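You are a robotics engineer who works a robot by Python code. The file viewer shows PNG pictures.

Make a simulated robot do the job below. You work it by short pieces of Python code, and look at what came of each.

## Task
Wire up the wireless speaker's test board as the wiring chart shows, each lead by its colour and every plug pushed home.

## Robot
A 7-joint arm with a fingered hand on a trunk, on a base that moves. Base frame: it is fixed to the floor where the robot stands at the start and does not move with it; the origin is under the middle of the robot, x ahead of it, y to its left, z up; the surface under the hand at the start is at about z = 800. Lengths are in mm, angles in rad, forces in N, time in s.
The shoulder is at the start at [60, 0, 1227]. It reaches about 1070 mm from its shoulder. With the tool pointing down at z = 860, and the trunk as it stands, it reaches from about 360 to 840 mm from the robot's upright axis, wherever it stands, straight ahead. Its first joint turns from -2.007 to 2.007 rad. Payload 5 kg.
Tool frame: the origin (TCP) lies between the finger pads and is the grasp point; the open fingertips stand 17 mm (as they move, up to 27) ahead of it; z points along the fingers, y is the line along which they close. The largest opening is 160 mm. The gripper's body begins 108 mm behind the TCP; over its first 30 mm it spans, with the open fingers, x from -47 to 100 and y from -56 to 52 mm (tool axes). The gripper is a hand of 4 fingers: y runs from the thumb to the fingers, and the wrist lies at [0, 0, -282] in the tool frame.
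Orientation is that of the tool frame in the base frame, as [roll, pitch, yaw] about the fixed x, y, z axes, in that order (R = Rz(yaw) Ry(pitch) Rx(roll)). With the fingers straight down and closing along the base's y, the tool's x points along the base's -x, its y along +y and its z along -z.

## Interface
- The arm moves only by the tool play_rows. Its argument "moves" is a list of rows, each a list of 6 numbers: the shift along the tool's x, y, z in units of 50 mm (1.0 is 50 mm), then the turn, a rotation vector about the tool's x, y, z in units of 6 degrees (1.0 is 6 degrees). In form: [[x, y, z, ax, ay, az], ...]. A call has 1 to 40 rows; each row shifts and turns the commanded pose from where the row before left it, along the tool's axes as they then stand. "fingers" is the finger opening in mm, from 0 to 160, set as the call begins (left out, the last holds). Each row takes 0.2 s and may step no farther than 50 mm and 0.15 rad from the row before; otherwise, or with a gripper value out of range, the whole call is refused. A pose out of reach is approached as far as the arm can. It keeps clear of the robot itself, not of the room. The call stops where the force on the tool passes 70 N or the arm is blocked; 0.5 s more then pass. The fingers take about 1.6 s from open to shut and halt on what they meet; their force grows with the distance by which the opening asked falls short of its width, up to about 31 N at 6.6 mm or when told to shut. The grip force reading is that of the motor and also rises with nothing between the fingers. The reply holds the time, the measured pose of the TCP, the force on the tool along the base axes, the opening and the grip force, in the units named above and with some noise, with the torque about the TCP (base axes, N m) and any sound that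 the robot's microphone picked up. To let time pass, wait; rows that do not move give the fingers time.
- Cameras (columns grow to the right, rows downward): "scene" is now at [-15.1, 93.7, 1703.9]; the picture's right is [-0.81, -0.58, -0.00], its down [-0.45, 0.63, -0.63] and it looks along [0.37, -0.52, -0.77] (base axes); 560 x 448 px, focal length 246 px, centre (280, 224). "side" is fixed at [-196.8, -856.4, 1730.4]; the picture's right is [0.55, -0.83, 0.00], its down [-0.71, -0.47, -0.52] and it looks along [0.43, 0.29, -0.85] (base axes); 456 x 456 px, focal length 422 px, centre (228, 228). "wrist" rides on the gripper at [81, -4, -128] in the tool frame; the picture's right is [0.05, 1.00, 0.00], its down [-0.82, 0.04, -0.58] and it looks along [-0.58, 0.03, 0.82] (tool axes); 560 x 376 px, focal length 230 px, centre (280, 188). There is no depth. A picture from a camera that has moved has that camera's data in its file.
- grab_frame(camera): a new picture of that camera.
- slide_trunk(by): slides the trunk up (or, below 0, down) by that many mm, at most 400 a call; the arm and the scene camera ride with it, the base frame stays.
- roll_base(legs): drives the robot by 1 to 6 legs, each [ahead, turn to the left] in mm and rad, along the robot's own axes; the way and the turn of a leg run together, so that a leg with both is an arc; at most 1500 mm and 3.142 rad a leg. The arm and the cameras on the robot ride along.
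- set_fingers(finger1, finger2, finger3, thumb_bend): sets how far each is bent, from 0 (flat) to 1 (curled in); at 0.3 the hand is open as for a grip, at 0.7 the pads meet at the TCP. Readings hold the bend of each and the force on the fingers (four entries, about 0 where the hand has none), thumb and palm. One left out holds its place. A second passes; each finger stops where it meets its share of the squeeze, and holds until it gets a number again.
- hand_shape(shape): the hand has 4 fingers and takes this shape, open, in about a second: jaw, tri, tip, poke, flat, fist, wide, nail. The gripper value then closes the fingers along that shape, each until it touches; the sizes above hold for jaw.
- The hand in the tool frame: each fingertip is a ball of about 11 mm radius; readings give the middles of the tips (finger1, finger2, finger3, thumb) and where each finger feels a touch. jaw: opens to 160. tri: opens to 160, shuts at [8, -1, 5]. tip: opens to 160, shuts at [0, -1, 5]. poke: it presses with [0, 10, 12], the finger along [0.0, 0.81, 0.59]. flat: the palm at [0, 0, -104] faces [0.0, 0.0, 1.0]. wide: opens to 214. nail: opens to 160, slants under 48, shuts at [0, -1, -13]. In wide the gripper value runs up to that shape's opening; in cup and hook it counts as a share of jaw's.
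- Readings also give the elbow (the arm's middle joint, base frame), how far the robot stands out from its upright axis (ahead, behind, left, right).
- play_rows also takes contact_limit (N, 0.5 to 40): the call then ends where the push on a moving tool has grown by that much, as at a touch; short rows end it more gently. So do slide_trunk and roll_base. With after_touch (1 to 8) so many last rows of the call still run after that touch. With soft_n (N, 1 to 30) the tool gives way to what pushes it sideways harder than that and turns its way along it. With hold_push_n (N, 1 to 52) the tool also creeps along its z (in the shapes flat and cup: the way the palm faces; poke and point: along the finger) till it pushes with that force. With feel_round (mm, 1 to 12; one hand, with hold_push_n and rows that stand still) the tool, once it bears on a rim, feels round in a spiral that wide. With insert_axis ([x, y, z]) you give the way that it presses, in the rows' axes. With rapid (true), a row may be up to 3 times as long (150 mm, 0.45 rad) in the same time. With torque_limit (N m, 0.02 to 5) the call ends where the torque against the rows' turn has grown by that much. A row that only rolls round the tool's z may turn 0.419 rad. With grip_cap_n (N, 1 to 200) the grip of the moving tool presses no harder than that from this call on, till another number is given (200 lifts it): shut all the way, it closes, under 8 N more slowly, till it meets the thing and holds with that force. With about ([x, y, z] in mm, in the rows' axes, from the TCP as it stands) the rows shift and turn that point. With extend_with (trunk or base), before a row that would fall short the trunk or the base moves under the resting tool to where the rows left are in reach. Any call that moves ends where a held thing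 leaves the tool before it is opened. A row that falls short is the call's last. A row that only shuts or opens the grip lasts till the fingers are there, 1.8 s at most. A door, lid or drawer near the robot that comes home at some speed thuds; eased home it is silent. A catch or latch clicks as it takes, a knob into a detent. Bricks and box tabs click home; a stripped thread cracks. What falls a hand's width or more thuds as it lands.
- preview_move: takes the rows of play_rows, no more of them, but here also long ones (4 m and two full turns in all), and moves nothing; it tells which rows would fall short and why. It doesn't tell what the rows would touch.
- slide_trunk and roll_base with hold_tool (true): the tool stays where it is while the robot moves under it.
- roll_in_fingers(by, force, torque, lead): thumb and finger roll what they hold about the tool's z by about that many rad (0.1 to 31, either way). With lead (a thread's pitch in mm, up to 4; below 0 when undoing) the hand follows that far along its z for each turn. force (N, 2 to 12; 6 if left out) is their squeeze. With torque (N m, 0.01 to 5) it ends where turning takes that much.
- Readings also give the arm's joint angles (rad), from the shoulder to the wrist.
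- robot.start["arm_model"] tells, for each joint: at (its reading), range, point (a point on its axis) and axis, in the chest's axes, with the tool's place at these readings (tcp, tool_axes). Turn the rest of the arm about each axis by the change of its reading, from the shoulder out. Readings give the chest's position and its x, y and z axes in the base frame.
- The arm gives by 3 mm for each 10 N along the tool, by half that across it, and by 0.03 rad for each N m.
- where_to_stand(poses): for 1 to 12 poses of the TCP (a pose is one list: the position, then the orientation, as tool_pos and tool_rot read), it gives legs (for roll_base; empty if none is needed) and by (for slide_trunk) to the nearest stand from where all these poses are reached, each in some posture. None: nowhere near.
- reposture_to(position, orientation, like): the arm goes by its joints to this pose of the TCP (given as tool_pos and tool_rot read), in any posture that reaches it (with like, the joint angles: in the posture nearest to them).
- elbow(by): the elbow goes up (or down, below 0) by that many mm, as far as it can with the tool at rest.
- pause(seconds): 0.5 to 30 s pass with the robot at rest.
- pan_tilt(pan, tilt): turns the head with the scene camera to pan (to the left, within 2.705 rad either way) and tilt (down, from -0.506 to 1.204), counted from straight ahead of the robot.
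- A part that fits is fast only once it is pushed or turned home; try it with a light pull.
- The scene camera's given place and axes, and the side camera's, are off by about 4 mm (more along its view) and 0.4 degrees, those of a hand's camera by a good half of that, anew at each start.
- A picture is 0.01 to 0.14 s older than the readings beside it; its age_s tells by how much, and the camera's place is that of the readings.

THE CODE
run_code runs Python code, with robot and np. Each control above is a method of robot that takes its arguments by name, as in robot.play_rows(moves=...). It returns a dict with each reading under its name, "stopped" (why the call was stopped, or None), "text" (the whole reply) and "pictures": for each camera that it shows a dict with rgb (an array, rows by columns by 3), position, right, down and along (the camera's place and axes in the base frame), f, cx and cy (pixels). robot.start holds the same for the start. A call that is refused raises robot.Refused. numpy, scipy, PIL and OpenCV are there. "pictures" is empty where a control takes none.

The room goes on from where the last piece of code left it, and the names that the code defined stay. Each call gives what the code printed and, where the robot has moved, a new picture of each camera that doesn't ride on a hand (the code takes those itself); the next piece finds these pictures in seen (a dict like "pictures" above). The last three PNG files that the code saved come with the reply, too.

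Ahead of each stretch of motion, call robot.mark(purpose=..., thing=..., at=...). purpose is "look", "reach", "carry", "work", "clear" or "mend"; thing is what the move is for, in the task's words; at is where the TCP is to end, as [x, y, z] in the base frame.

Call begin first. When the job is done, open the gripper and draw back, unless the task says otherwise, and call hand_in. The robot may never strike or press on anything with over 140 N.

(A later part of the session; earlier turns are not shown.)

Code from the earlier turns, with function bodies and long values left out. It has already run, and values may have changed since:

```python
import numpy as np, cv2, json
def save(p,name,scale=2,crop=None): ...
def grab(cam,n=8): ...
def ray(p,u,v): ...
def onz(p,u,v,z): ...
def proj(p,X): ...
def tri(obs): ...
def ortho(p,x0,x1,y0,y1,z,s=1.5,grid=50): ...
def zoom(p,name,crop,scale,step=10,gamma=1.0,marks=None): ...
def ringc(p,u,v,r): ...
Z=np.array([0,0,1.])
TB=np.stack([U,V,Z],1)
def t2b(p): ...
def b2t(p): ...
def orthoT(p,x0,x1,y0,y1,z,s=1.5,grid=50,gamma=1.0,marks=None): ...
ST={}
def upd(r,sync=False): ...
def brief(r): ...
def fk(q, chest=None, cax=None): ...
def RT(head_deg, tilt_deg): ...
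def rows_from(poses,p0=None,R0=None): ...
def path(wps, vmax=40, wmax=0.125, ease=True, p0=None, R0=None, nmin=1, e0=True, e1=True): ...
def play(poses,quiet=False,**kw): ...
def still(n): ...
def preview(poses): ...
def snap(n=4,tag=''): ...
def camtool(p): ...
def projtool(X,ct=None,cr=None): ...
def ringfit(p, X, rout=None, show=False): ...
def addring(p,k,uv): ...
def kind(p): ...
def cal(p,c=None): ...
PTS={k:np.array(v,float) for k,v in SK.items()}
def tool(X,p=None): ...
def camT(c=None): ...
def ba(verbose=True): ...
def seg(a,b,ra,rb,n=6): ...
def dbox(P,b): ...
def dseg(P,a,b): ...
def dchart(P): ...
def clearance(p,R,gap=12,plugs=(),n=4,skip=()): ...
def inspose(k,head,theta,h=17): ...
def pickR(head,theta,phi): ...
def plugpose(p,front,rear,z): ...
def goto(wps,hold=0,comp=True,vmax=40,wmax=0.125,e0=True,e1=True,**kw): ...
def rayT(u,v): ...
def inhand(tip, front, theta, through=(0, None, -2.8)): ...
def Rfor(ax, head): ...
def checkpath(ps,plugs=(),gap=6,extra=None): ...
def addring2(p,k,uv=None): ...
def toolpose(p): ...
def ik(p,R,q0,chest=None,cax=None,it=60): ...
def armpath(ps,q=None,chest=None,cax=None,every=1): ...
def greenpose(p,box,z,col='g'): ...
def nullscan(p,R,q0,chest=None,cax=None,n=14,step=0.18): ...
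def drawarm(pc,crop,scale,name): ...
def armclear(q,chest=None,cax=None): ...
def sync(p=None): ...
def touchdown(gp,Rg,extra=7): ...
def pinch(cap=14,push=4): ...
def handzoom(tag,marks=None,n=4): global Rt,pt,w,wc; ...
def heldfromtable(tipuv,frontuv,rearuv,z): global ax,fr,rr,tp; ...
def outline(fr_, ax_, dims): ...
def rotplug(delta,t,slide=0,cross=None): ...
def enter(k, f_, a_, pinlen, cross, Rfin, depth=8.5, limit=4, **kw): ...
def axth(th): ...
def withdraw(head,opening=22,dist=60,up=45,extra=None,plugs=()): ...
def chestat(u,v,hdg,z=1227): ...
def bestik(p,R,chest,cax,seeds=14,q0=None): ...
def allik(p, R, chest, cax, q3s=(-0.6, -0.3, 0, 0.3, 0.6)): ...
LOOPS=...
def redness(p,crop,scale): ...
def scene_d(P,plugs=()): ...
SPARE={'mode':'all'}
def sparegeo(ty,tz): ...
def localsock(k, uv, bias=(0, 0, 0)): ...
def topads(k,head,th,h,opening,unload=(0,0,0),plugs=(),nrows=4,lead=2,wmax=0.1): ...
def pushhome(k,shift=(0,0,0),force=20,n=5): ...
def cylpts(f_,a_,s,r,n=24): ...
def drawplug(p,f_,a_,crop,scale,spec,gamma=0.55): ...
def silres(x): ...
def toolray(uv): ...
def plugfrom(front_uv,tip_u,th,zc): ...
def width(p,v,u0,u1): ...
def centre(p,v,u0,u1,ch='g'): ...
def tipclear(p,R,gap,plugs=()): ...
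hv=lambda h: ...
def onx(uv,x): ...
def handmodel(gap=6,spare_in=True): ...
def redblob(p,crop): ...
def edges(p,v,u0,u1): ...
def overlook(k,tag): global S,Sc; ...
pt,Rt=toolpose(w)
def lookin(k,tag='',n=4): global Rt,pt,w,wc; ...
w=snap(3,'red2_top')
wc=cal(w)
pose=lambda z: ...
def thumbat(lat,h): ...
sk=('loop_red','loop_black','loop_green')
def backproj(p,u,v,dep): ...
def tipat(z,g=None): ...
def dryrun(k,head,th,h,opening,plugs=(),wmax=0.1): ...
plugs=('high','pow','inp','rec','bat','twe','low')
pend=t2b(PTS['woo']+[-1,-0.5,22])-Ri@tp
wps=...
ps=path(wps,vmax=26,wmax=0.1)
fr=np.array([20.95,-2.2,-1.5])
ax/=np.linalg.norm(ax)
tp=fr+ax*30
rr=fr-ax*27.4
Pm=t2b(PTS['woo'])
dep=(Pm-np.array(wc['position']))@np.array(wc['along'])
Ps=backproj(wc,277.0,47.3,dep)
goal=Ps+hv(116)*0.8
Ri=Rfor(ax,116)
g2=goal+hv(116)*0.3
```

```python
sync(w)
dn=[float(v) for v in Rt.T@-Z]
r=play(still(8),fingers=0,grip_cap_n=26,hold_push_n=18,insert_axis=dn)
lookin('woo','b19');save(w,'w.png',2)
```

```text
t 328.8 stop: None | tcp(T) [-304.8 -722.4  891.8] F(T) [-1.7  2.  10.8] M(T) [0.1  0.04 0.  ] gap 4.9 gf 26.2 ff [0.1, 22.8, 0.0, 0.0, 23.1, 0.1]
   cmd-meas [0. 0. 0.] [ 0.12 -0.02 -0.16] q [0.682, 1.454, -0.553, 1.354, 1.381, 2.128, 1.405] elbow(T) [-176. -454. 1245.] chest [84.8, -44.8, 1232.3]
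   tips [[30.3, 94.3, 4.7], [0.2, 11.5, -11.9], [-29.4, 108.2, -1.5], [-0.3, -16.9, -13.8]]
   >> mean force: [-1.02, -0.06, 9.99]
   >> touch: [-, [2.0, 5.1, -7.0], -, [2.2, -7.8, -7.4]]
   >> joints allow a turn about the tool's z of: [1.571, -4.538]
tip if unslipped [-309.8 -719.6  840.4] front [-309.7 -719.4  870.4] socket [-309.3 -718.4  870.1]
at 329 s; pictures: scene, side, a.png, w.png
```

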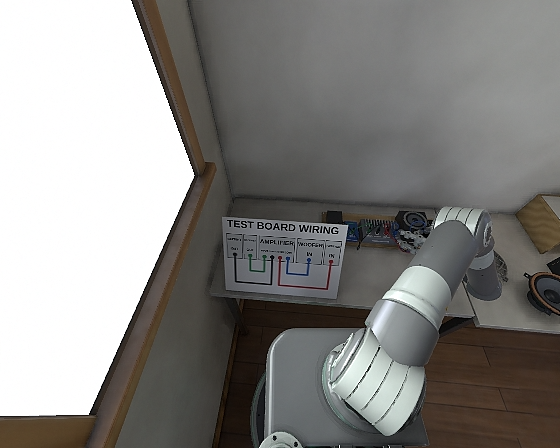

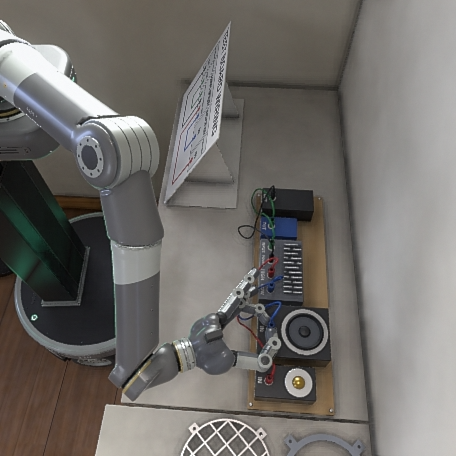

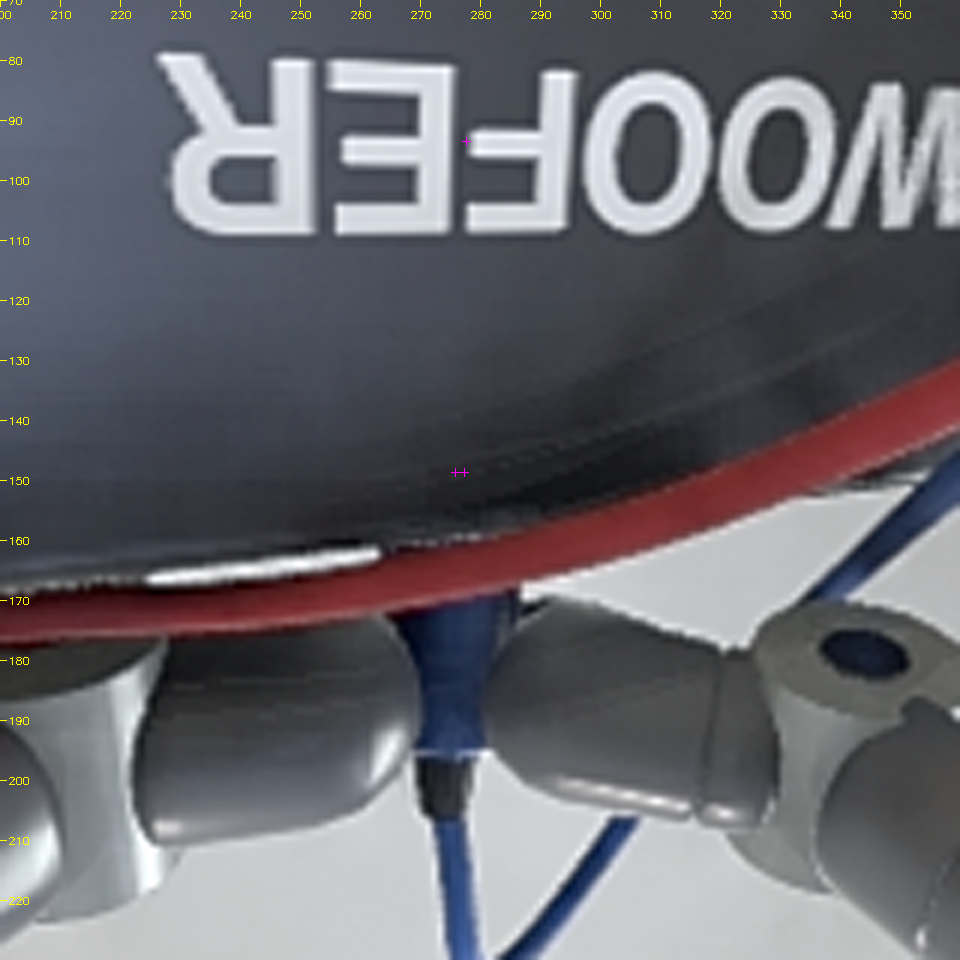

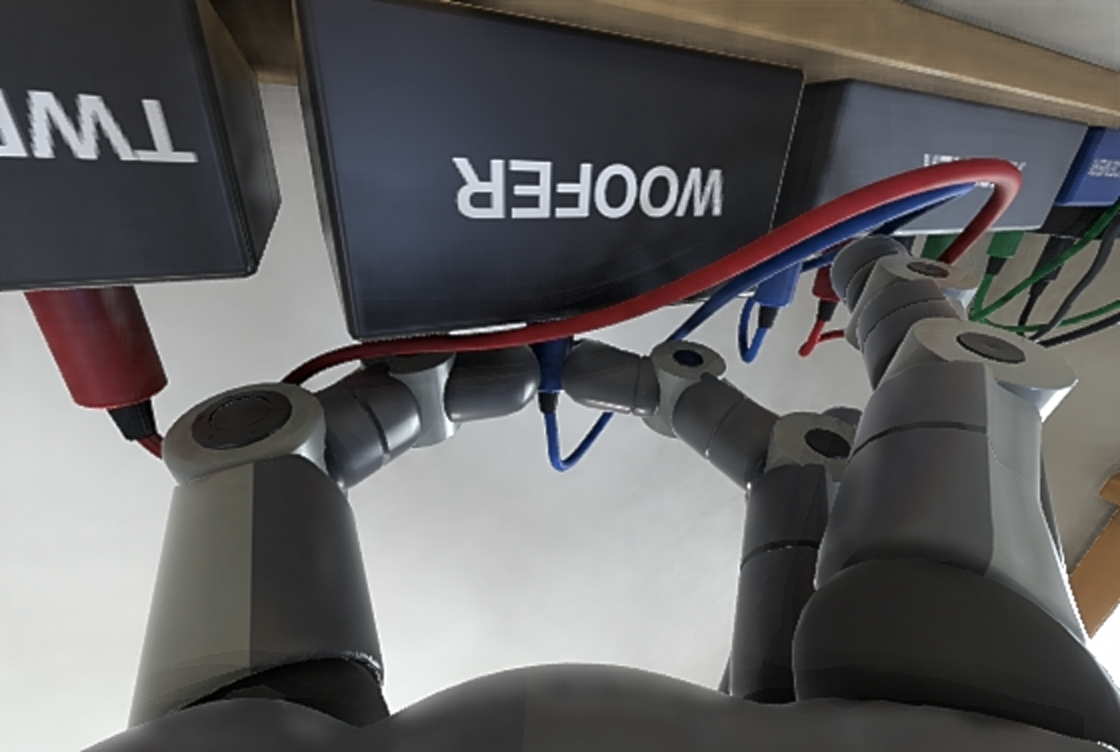

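```python
r=play(still(5),hold_push_n=20,insert_axis=dn)
lookin('woo','b20');save(w,'w.png',2)
```

```text
t 330.0 stop: None | tcp(T) [-305.2 -722.3  889.5] F(T) [ 0.6  3.7 22.1] M(T) [0.18 0.03 0.06] gap 4.9 gf 25.8 ff [0.1, 25.0, 0.0, 0.1, 23.1, 0.1]
   cmd-meas [0. 0. 0.] [ 0.22  0.06 -0.05] q [0.686, 1.464, -0.552, 1.342, 1.386, 2.126, 1.407] elbow(T) [-179. -456. 1238.] chest [85.3, -42.7, 1232.2]
   tips [[30.0, 95.5, 4.6], [0.2, 11.5, -11.9], [-29.4, 108.2, -1.5], [-0.3, -16.9, -13.8]]
   >> mean force: [-0.49, 1.12, 15.74]
   >> touch: [-, [1.5, 5.3, -6.7], -, [2.1, -8.0, -8.4]]
   >> joints allow a turn about the tool's z of: [1.571, -4.538]
   >> heard: snap
tip if unslipped [-309.4 -719.5  838.4] front [-309.4 -719.3  868.4] socket [-309.3 -718.4  870.1]
at 330 s; pictures: scene, side, a.png, w.png
```

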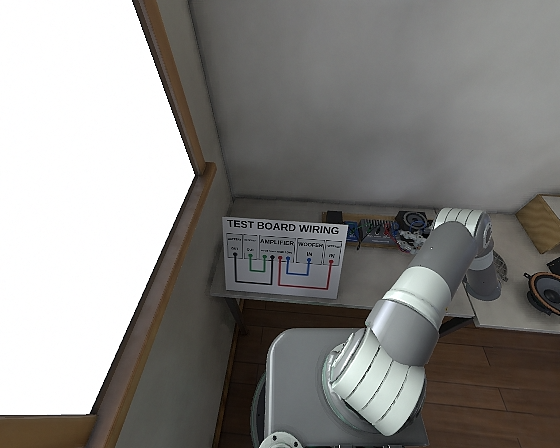

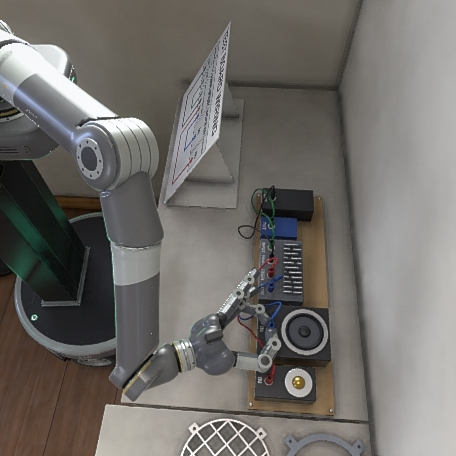

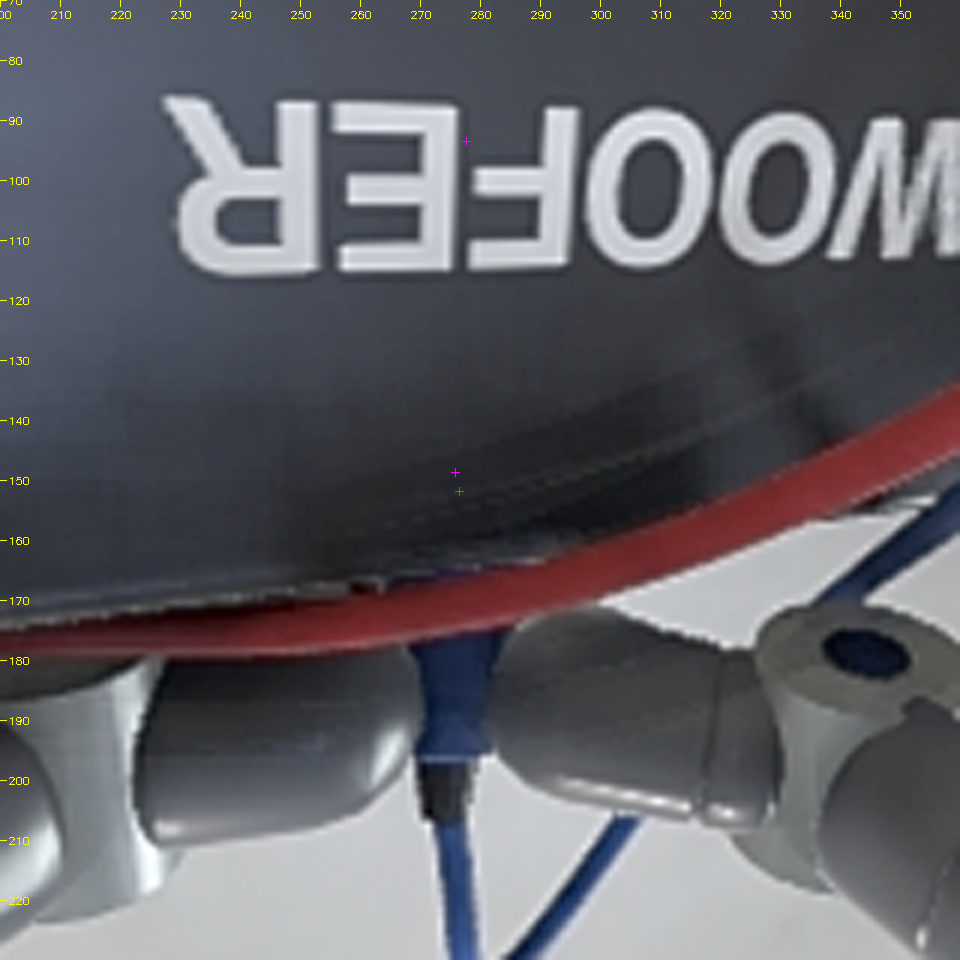

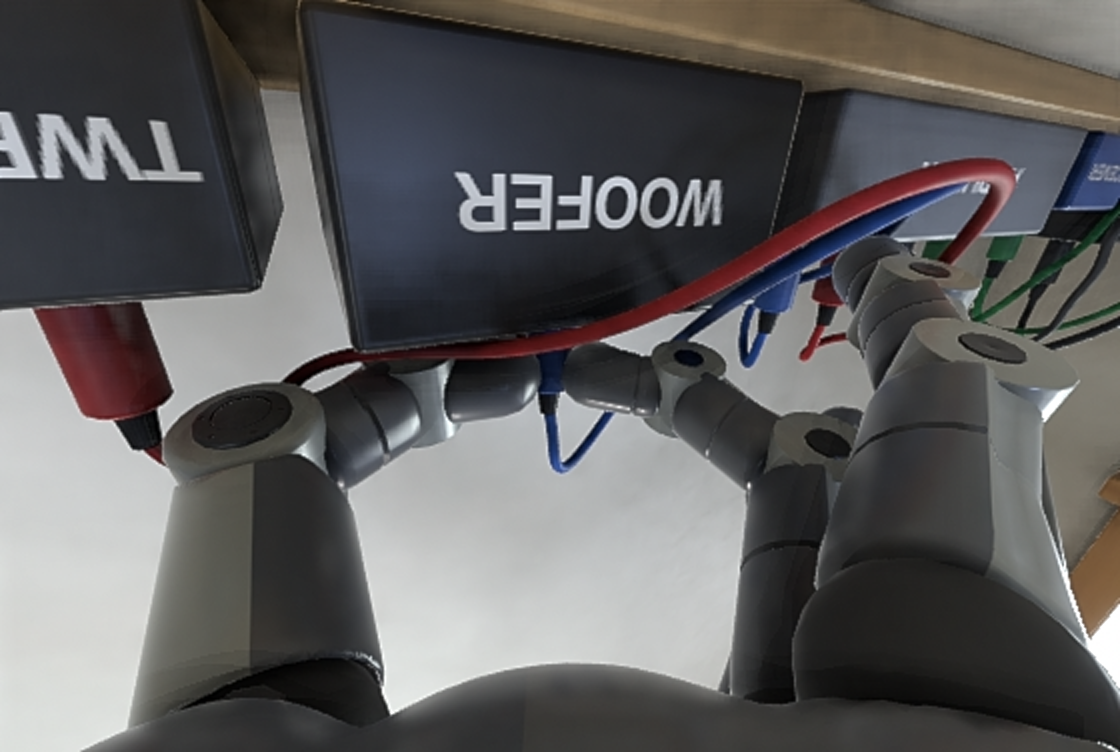

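```python
sync();p0,R0=ST['pc'].copy(),ST['Rc'].copy();ST['pc']=p0-Z*3
bk=hv(116)
first=[(p0+Z*0.5,R0),(p0+Z*2,R0),(p0+Z*6+bk*4,R0),(p0+Z*15+bk*18,R0),(p0+Z*32+bk*42,R0)]
pf=t2b([-325,-565,1020]);Rf=RT(110,-55)
rest=path([(p0+Z*68+bk*90,Rfor(axth(16),115)),(pf,Rf)],vmax=34,wmax=0.1,p0=first[-1][0],R0=R0,e0=False)
ps=first+rest
plugs=('high','pow','inp','rec','bat','twe','low','woo');SPARE['mode']='out'
print([clearance(p_,R_,21,plugs,1,sk)[0] for p_,R_ in ps]);armpath(ps,every=3)
robot.mark(purpose='clear',thing='second blue plug in WOOFER IN',at=[float(x) for x in pf])
r=play(ps[:6],fingers=21,contact_limit=None) if False else play(ps[:6],fingers=21)
r=play(path([(pf,Rf)],vmax=34,wmax=0.1),fingers=70)
w=snap(6,'final');save(w,'w.png',2)
S=grab('side',8);zoom(S,'s.png',(205,165,345,415),4,gamma=0.7)
```

```text
[(4.0, 'hubs', 'm_woo'), (4.0, 'tips', 'p_woo'), (6.0, 'tips', 'p_woo'), (16.0, 'tips', 'p_woo'), (33.0, 'hubs', 'p_twe'), (47.0, 'hubs', 'p_twe'), (73.0, 'hubs', 'p_twe'), (103.0, 'hubs', 'p_twe'), (130.0, 'hubs', 'p_twe'), (154.0, 'tips', 'p_woo'), (167.0, 'tips', 'p_woo'), (174.0, 'tips', 'p_woo')]
arm: [(78, 'table', np.float64(0.0)), (92, 'table', np.float64(0.0)), (171, 'table', np.float64(0.0)), (271, 'table', np.float64(0.0))] 
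 q end [ 0.49  1.01 -0.96  1.92  1.1   2.01  1.5 ] elbow [-102. -439. 1420.] wrist [-404. -348. 1182.]
t 331.7 stop: None | tcp(T) [-335.5 -665.2  933.2] F(T) [ 1.3 -6.  -0.8] M(T) [-0.11  0.06 -0.6 ] gap 23.3 gf 0.1 ff [0.1, 0.1, 0.0, 0.0, 0.1, 0.0]
   cmd-meas [-1.7  0.2  4.5] [-0.2   0.1   1.31] q [0.74, 1.326, -0.588, 1.503, 1.236, 2.182, 1.344] elbow(T) [-190. -434. 1293.] chest [86.2, -45.7, 1231.5]
   tips [[29.7, 122.1, -13.2], [-0.4, 21.7, -12.7], [-30.5, 124.5, -14.5], [-0.5, -23.6, -14.4]]
   >> joints allow a turn about the tool's z of: [1.92, -5.76]
t 334.4 stop: stopped in row 6: the force on the tool passed its limit at 75 N (the readings are from after the stop); the commanded pose is now the measured one | tcp(T) [-317.2 -603.4  992.4] F(T) [-14.7 -38.1 -13.9] M(T) [-2.    1.92 -2.78] gap 70.7 gf 0.1 ff [0.0, 0.1, 0.0, 0.0, 0.1, 0.0]
   cmd-meas [0. 0. 0.] [0. 0. 0.] q [0.403, 1.045, -0.908, 2.065, 1.452, 1.923, 1.431] elbow(T) [ -77. -462. 1404.] chest [86.4, -50.1, 1233.1]
   tips [[30.3, 96.0, 5.1], [-0.6, 46.4, 5.3], [-30.5, 124.5, -14.5], [0.9, -47.3, 2.6]]
   >> joints allow a turn about the tool's z of: [1.571, -4.538]
   >> stops so far: 1, the hardest at 75 N
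   >> stopped in row 6: the force on the tool passed its limit at 75 N (the readings are from after the stop); the commanded pose is now the measured one
at 334 s; hardest force stop 75 N; pictures: scene, side, w.png, s.png
```

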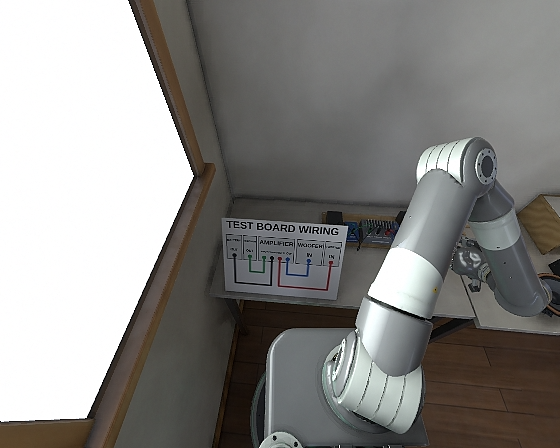

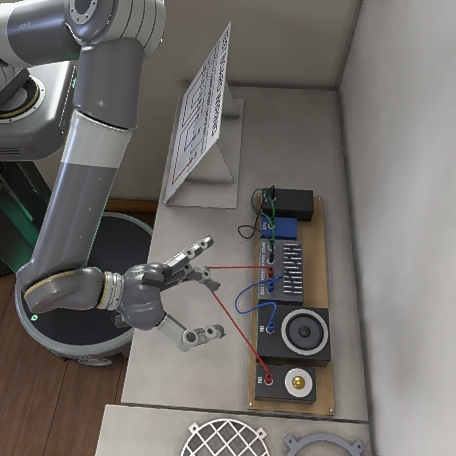

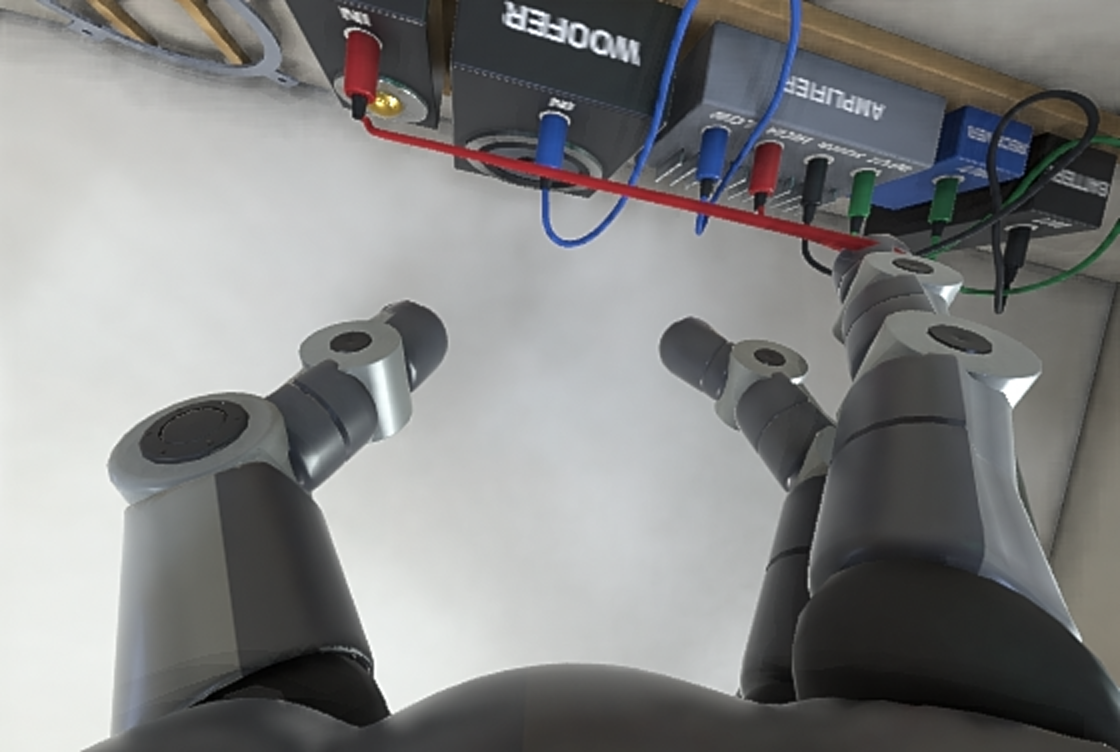

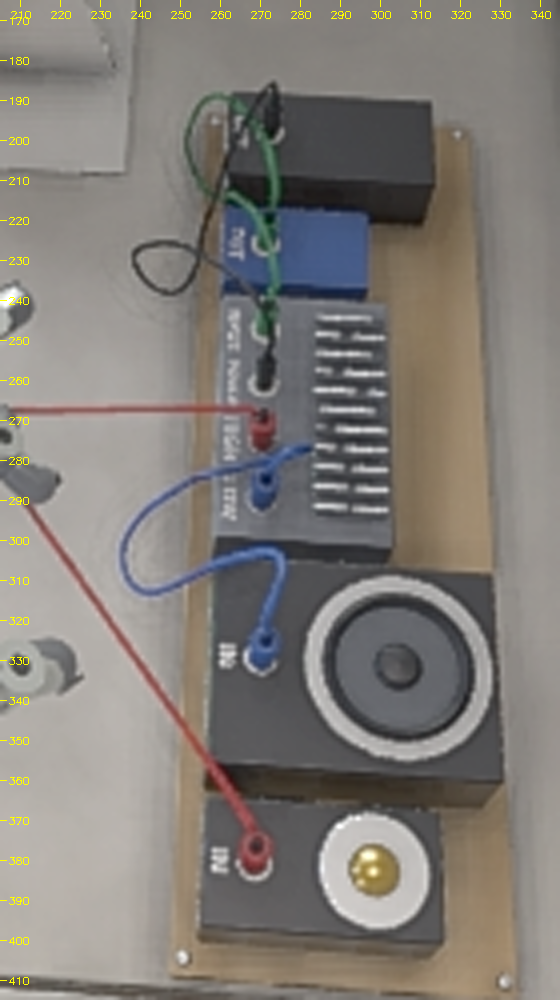

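```python
wc=cal(w);pt,Rt=toolpose(w)
zoom(w,'a.png',(385,95,505,195),8,gamma=0.7)
Sc=cal(S);tipsT=np.array(r['fingertips'])@Rt.T+pt
print(b2t(tipsT).round(1),r['text'])
zoom(S,'s.png',(150,225,250,325),10,gamma=0.8,marks=proj(Sc,tipsT))
C=grab('scene',6);Cc=cal(C);zoom(C,'c.png',(380,195,500,300),8,gamma=0.7)
```

```text
[[-227.5 -575.1  953.2]
 [-270.2 -599.3  984.9]
 [-190.6 -582.  1012.2]
 [-362.3 -613.8  994.9]] time: 334.4
tool_pos: [18.3, -681.5, 992.4]
tool_rot: [-2.931, 1.032, 2.448]
wrist_force: [5.8, -40.4, -13.9]
moment: [-2.68, 0.7, -2.78]
finger_gap: 70.7
gripper_force: 0.1
shape: nail
bend: [0.26, 0.52, 0.01, 0.51]
finger forces: [0.0, 0.1, 0.0, 0.0, 0.1, 0.0]
fingertips: [[30.3, 96.0, 5.1], [-0.6, 46.4, 5.3], [-30.5, 124.5, -14.5], [0.9, -47.3, 2.6]]
joint angles: [0.403, 1.045, -0.908, 2.065, 1.452, 1.923, 1.431]
elbow: [159.0, -440.2, 1403.9]
joints allow a turn about the tool's z of: [1.571, -4.538]
trunk travel left (down, up): [-841.0, 149.0]
robot x, y, heading: [87.5, -46.8, -0.972]
stands out: [512.0, 302.0, 345.0, 512.0]
chest position: [86.4, -50.1, 1233.1]
chest axes: [[0.5683, -0.8228, -0.0036], [0.8228, 0.5683, 0.0022], [0.0003, -0.0042, 1.0]]
head pan, tilt: [0.0, 0.92]
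stops so far: 1, the hardest at 75 N
stopped in row 6: the force on the tool passed its limit at 75 N (the readings are from after the stop); the commanded pose is now the measured one
at 334 s; pictures: a.png, s.png, c.png
```

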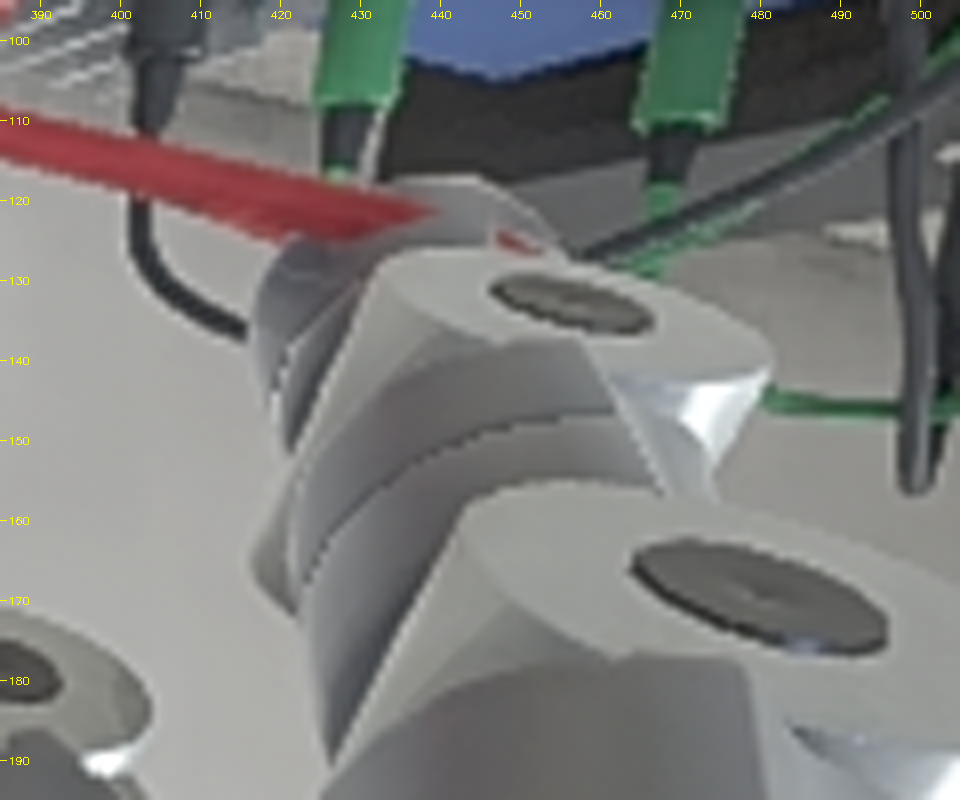

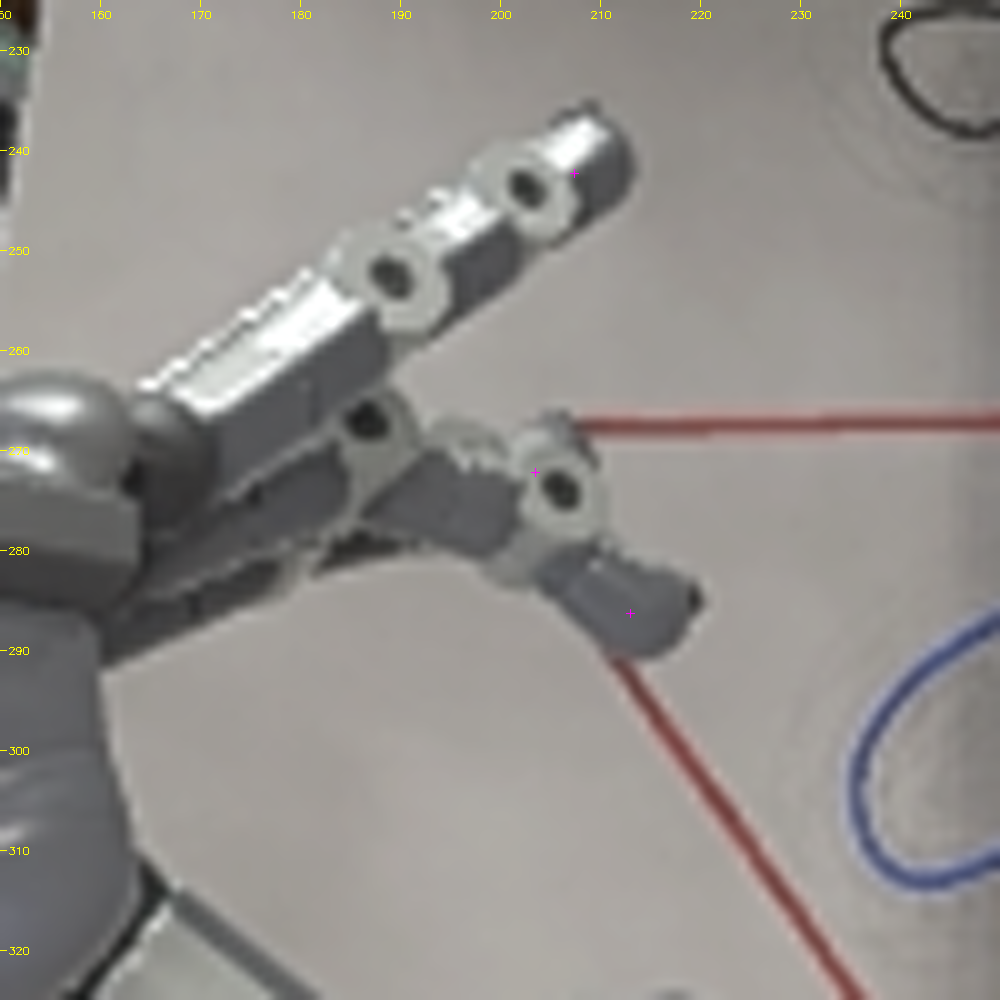

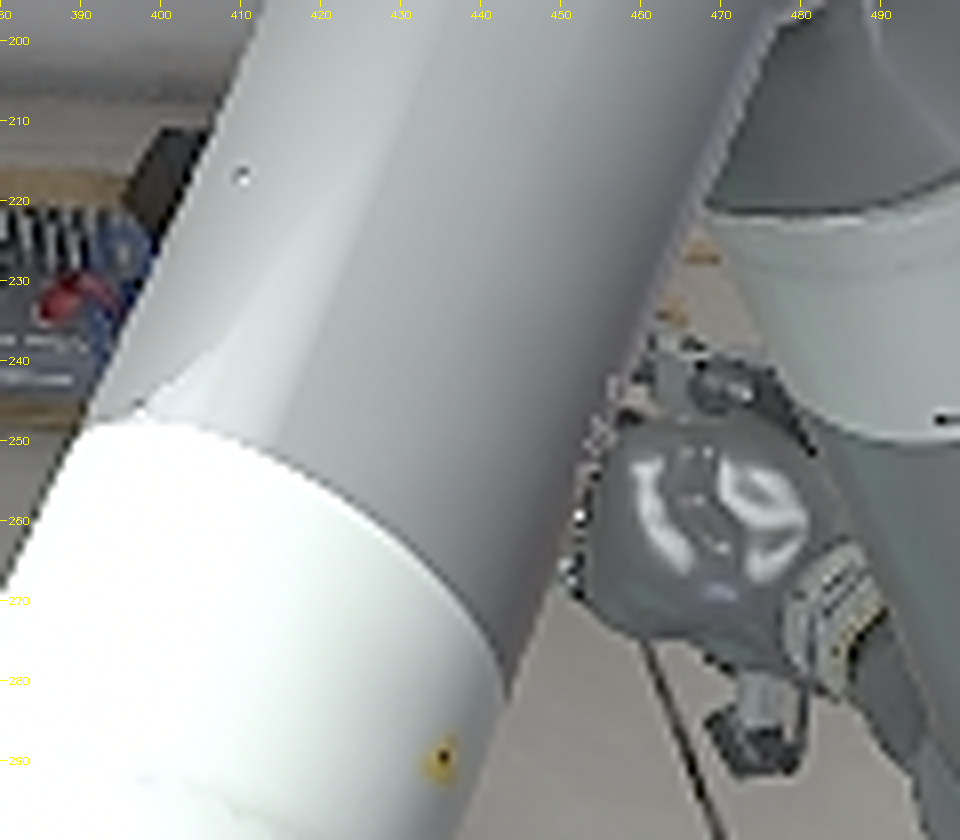

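```python
sync(w);p0,R0=ST['pc'].copy(),ST['Rc'].copy()
pe=p0+t2b([-18,-62,-14])
robot.mark(purpose='mend',thing='red lead caught on a finger',at=[float(x) for x in pe])
r=play(path([(pe,R0)],vmax=16),contact_limit=None) if False else play(path([(pe,R0)],vmax=16))
w=snap(6,'m1');wc=cal(w);pt,Rt=toolpose(w);save(w,'w.png',2)
zoom(w,'a.png',(420,70,560,200),7,gamma=0.7)
S=grab('side',8);Sc=cal(S);tipsT=np.array(r['fingertips'])@Rt.T+pt
zoom(S,'s.png',(175,215,315,405),5,gamma=0.8,marks=proj(Sc,tipsT));print(b2t(tipsT).round(), r['bend'])
```

```text
t 336.3 stop: None | tcp(T) [-331.2 -658.1  976.5] F(T) [-13.7 -11.9  -4.2] M(T) [-0.66  0.92 -0.35] gap 70.4 gf 0.1 ff [0.1, 0.0, 0.1, 0.0, 0.0, 0.0]
   cmd-meas [0. 0. 0.] [0. 0. 0.] q [0.38, 1.138, -0.918, 1.859, 1.477, 1.881, 1.604] elbow(T) [ -72. -479. 1372.] chest [84.6, -47.5, 1230.2]
   tips [[30.7, 131.6, -21.9], [-0.6, 46.4, 5.3], [-30.5, 124.5, -14.5], [0.9, -47.3, 2.6]]
   >> joints allow a turn about the tool's z of: [1.396, -4.712]
   >> stops so far: 1, the hardest at 75 N
[[-213. -592.  953.]
 [-285. -652.  971.]
 [-207. -630. 1001.]
 [-376. -672.  979.]] [0.0, 0.52, 0.01, 0.51]
at 336 s; pictures: scene, side, w.png, a.png, s.png
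```

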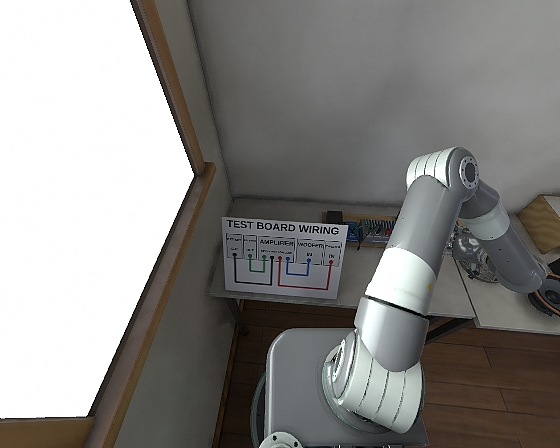

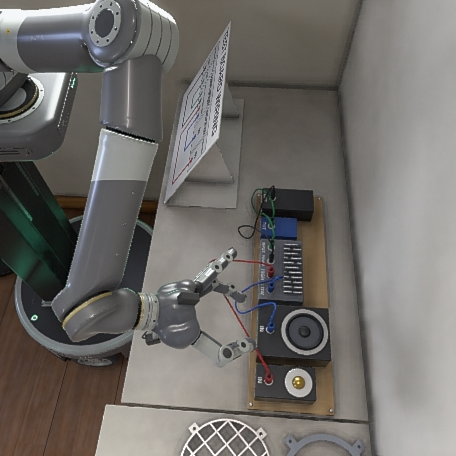

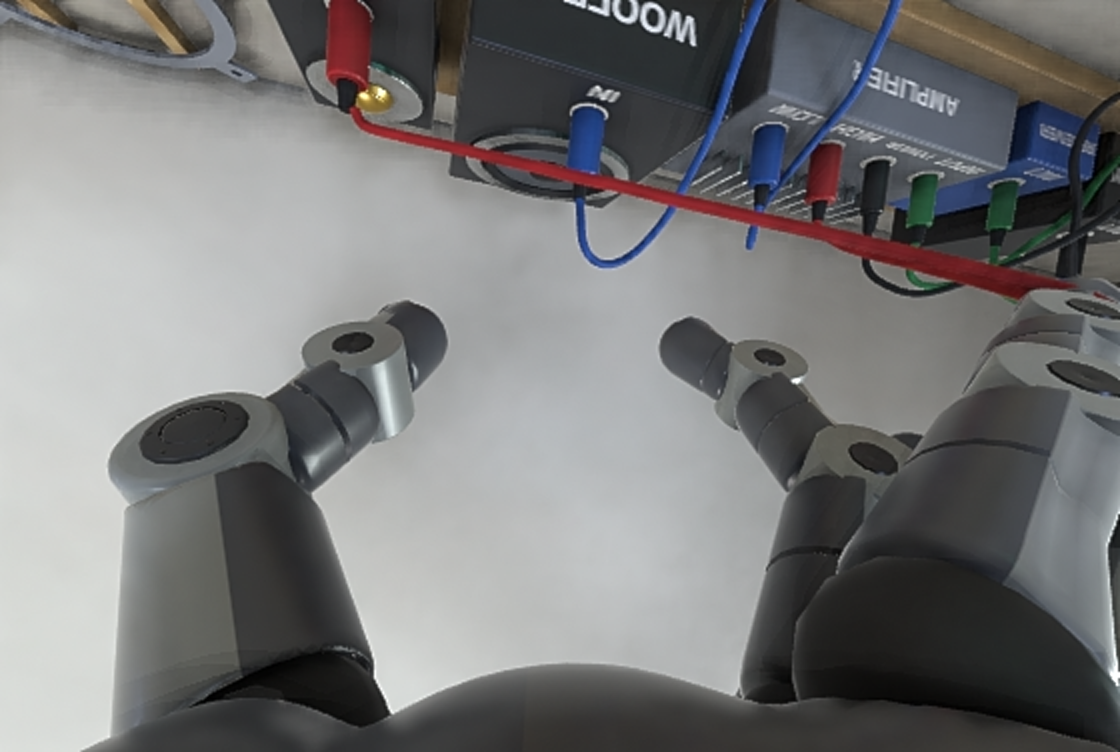

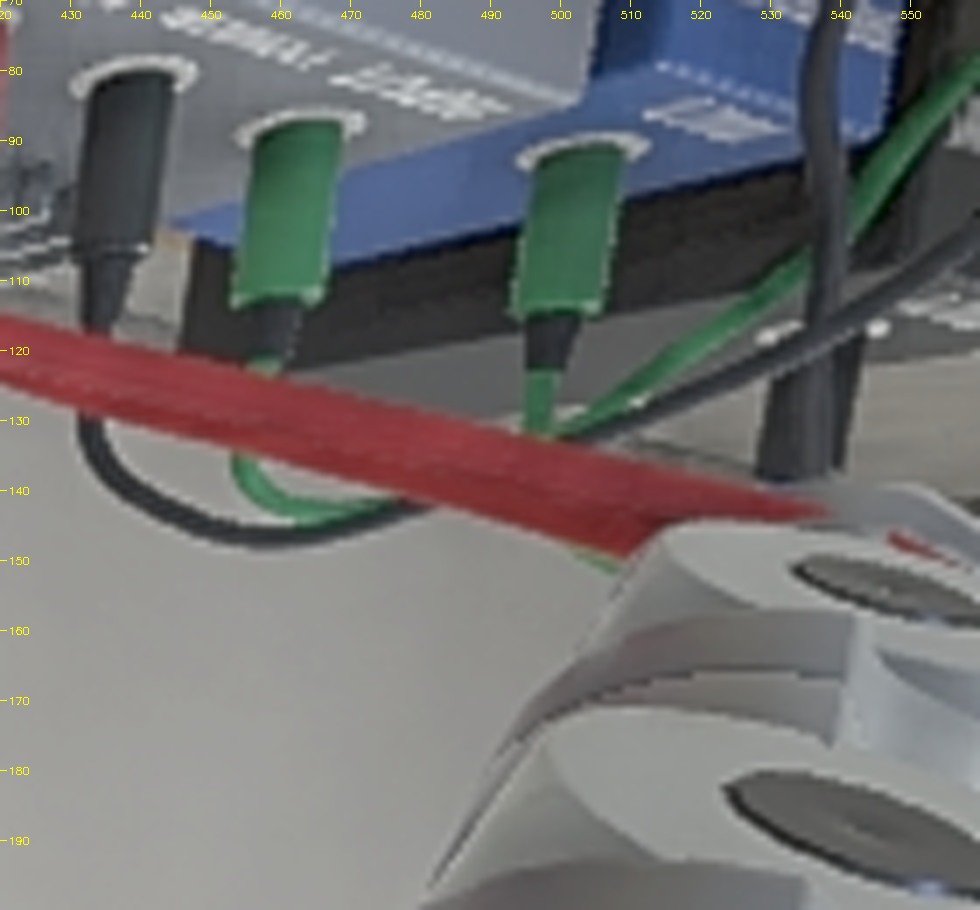

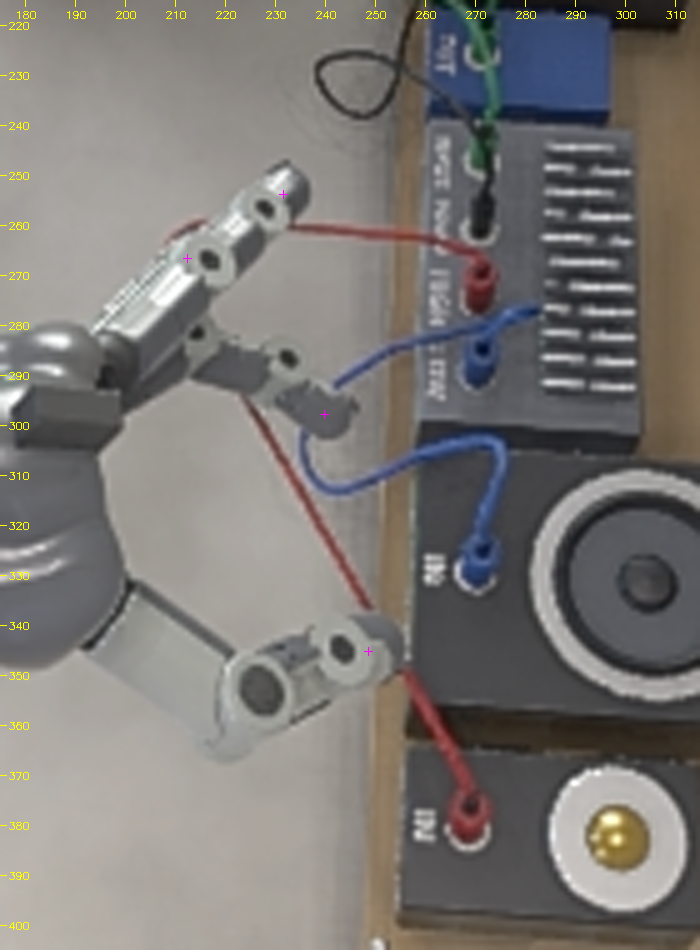

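```python
sync(w);p0,R0=ST['pc'].copy(),ST['Rc'].copy()
pe=p0+t2b([-28,-38,-4])
print(clearance(pe,R0,70,plugs,3))
robot.mark(purpose='mend',thing='red lead caught on a finger',at=[float(x) for x in pe])
r=play(path([(pe,R0)],vmax=16))
def mlook(tag):
    global w,wc,pt,Rt,S,Sc,tipsT
    w=snap(6,tag);wc=cal(w);pt,Rt=toolpose(w);save(w,'w.png',2)
    S=grab('side',8);Sc=cal(S);tipsT=np.array(ST['r']['fingertips'])@Rt.T+pt
    zoom(S,'s.png',(175,215,315,405),5,gamma=0.8,marks=proj(Sc,tipsT));print(b2t(tipsT).round(), ST['r']['bend'],'axes(T)',(TB.T@Rt).T.round(2).tolist())
    C=grab('scene',6);zoom(C,'c.png',(360,185,490,295),7,gamma=0.7,marks=proj(cal(C),tipsT))
mlook('m2')
```

```text
[(50.0, 'tips', 'p_woo'), (53.0, 'tips', 'loop_red'), (57.0, 'tips', 'p_twe')]
t 337.8 stop: None | tcp(T) [-351.3 -692.1  971.5] F(T) [0.2 0.2 0.3] M(T) [-0.02  0.02 -0.04] gap 70.4 gf 0.0 ff [0.0, 0.0, 0.1, 0.1, 0.0, 0.0]
   cmd-meas [0. 0. 0.] [0. 0. 0.] q [0.407, 1.201, -0.923, 1.688, 1.487, 1.848, 1.758] elbow(T) [ -84. -481. 1349.] chest [84.9, -46.6, 1230.5]
   tips [[29.7, 126.4, -15.9], [-0.6, 46.4, 5.3], [-30.5, 124.5, -14.5], [0.9, -47.3, 2.6]]
   >> joints allow a turn about the tool's z of: [1.222, -4.712]
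   >> stops so far: 1, the hardest at 75 N
[[-238. -632.  951.]
 [-306. -686.  968.]
 [-229. -664. 1001.]
 [-397. -708.  971.]] [0.0, 0.52, 0.01, 0.51] axes(T) [[-0.17, 0.51, -0.84], [0.96, 0.27, -0.04], [0.21, -0.82, -0.54]]
at 338 s; pictures: scene, side, w.png, s.png, c.png
```

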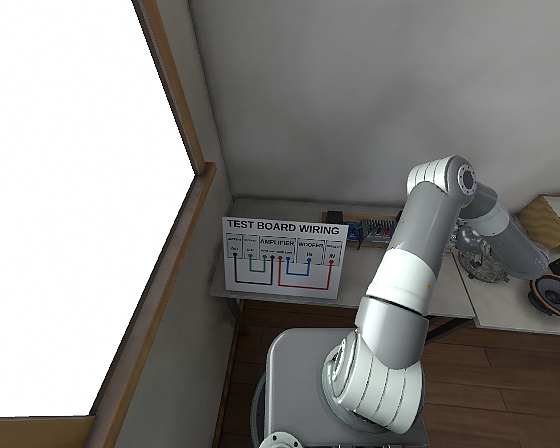

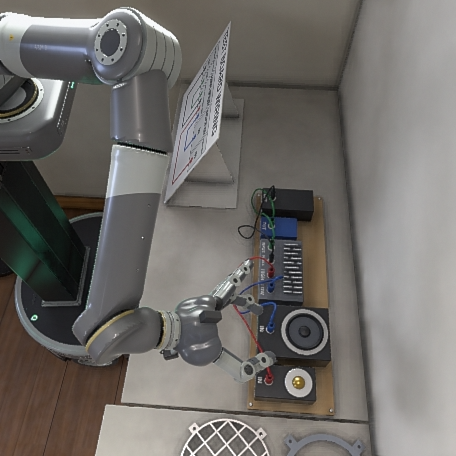

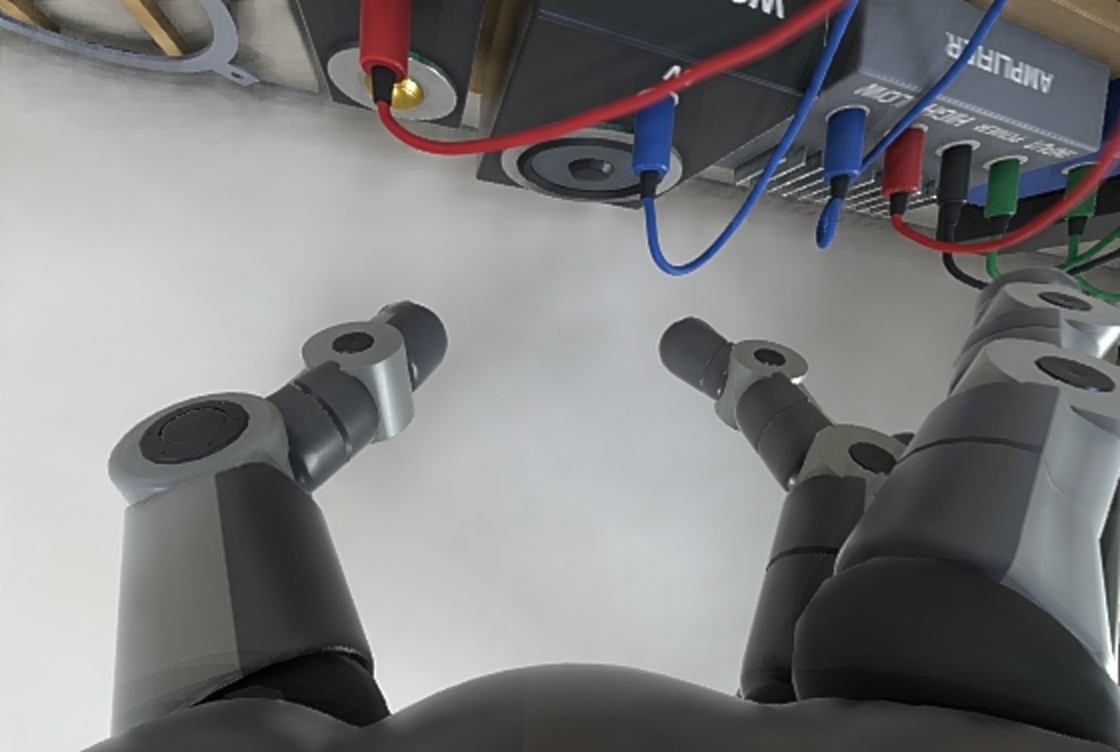

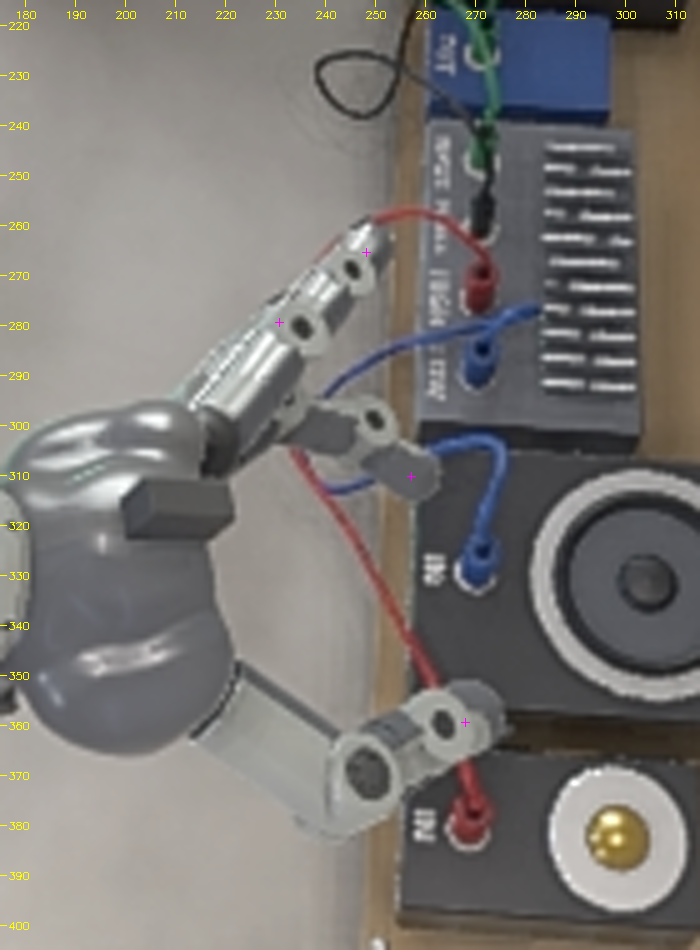

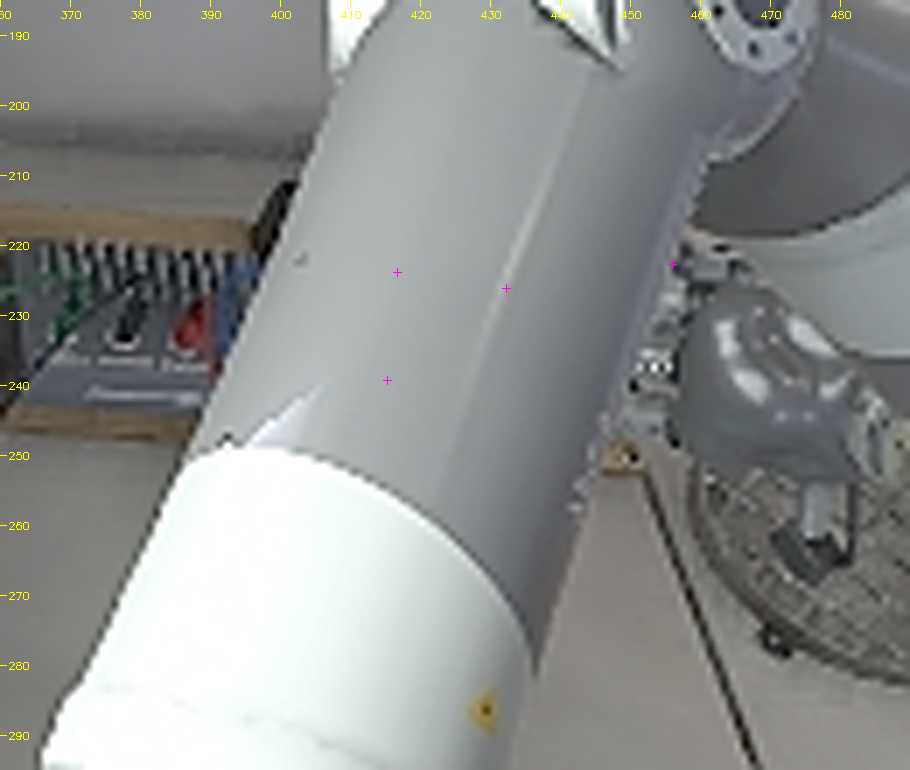

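```python
def plugmarks(p,k,L=27.6,rad=7.25):
    an=np.linspace(0,2*np.pi,16,endpoint=False);c=np.c_[np.cos(an),np.sin(an),0*an]*rad
    return np.r_[proj(p,t2b(PTS[k]+c)),proj(p,t2b(PTS[k]+c+[0,0,L]))]
zoom(w,'a.png',(395,35,515,135),9,gamma=0.65)
zoom(w,'b.png',(295,25,375,115),9,gamma=0.65)
```

```text
at 338 s; pictures: a.png, b.png
```

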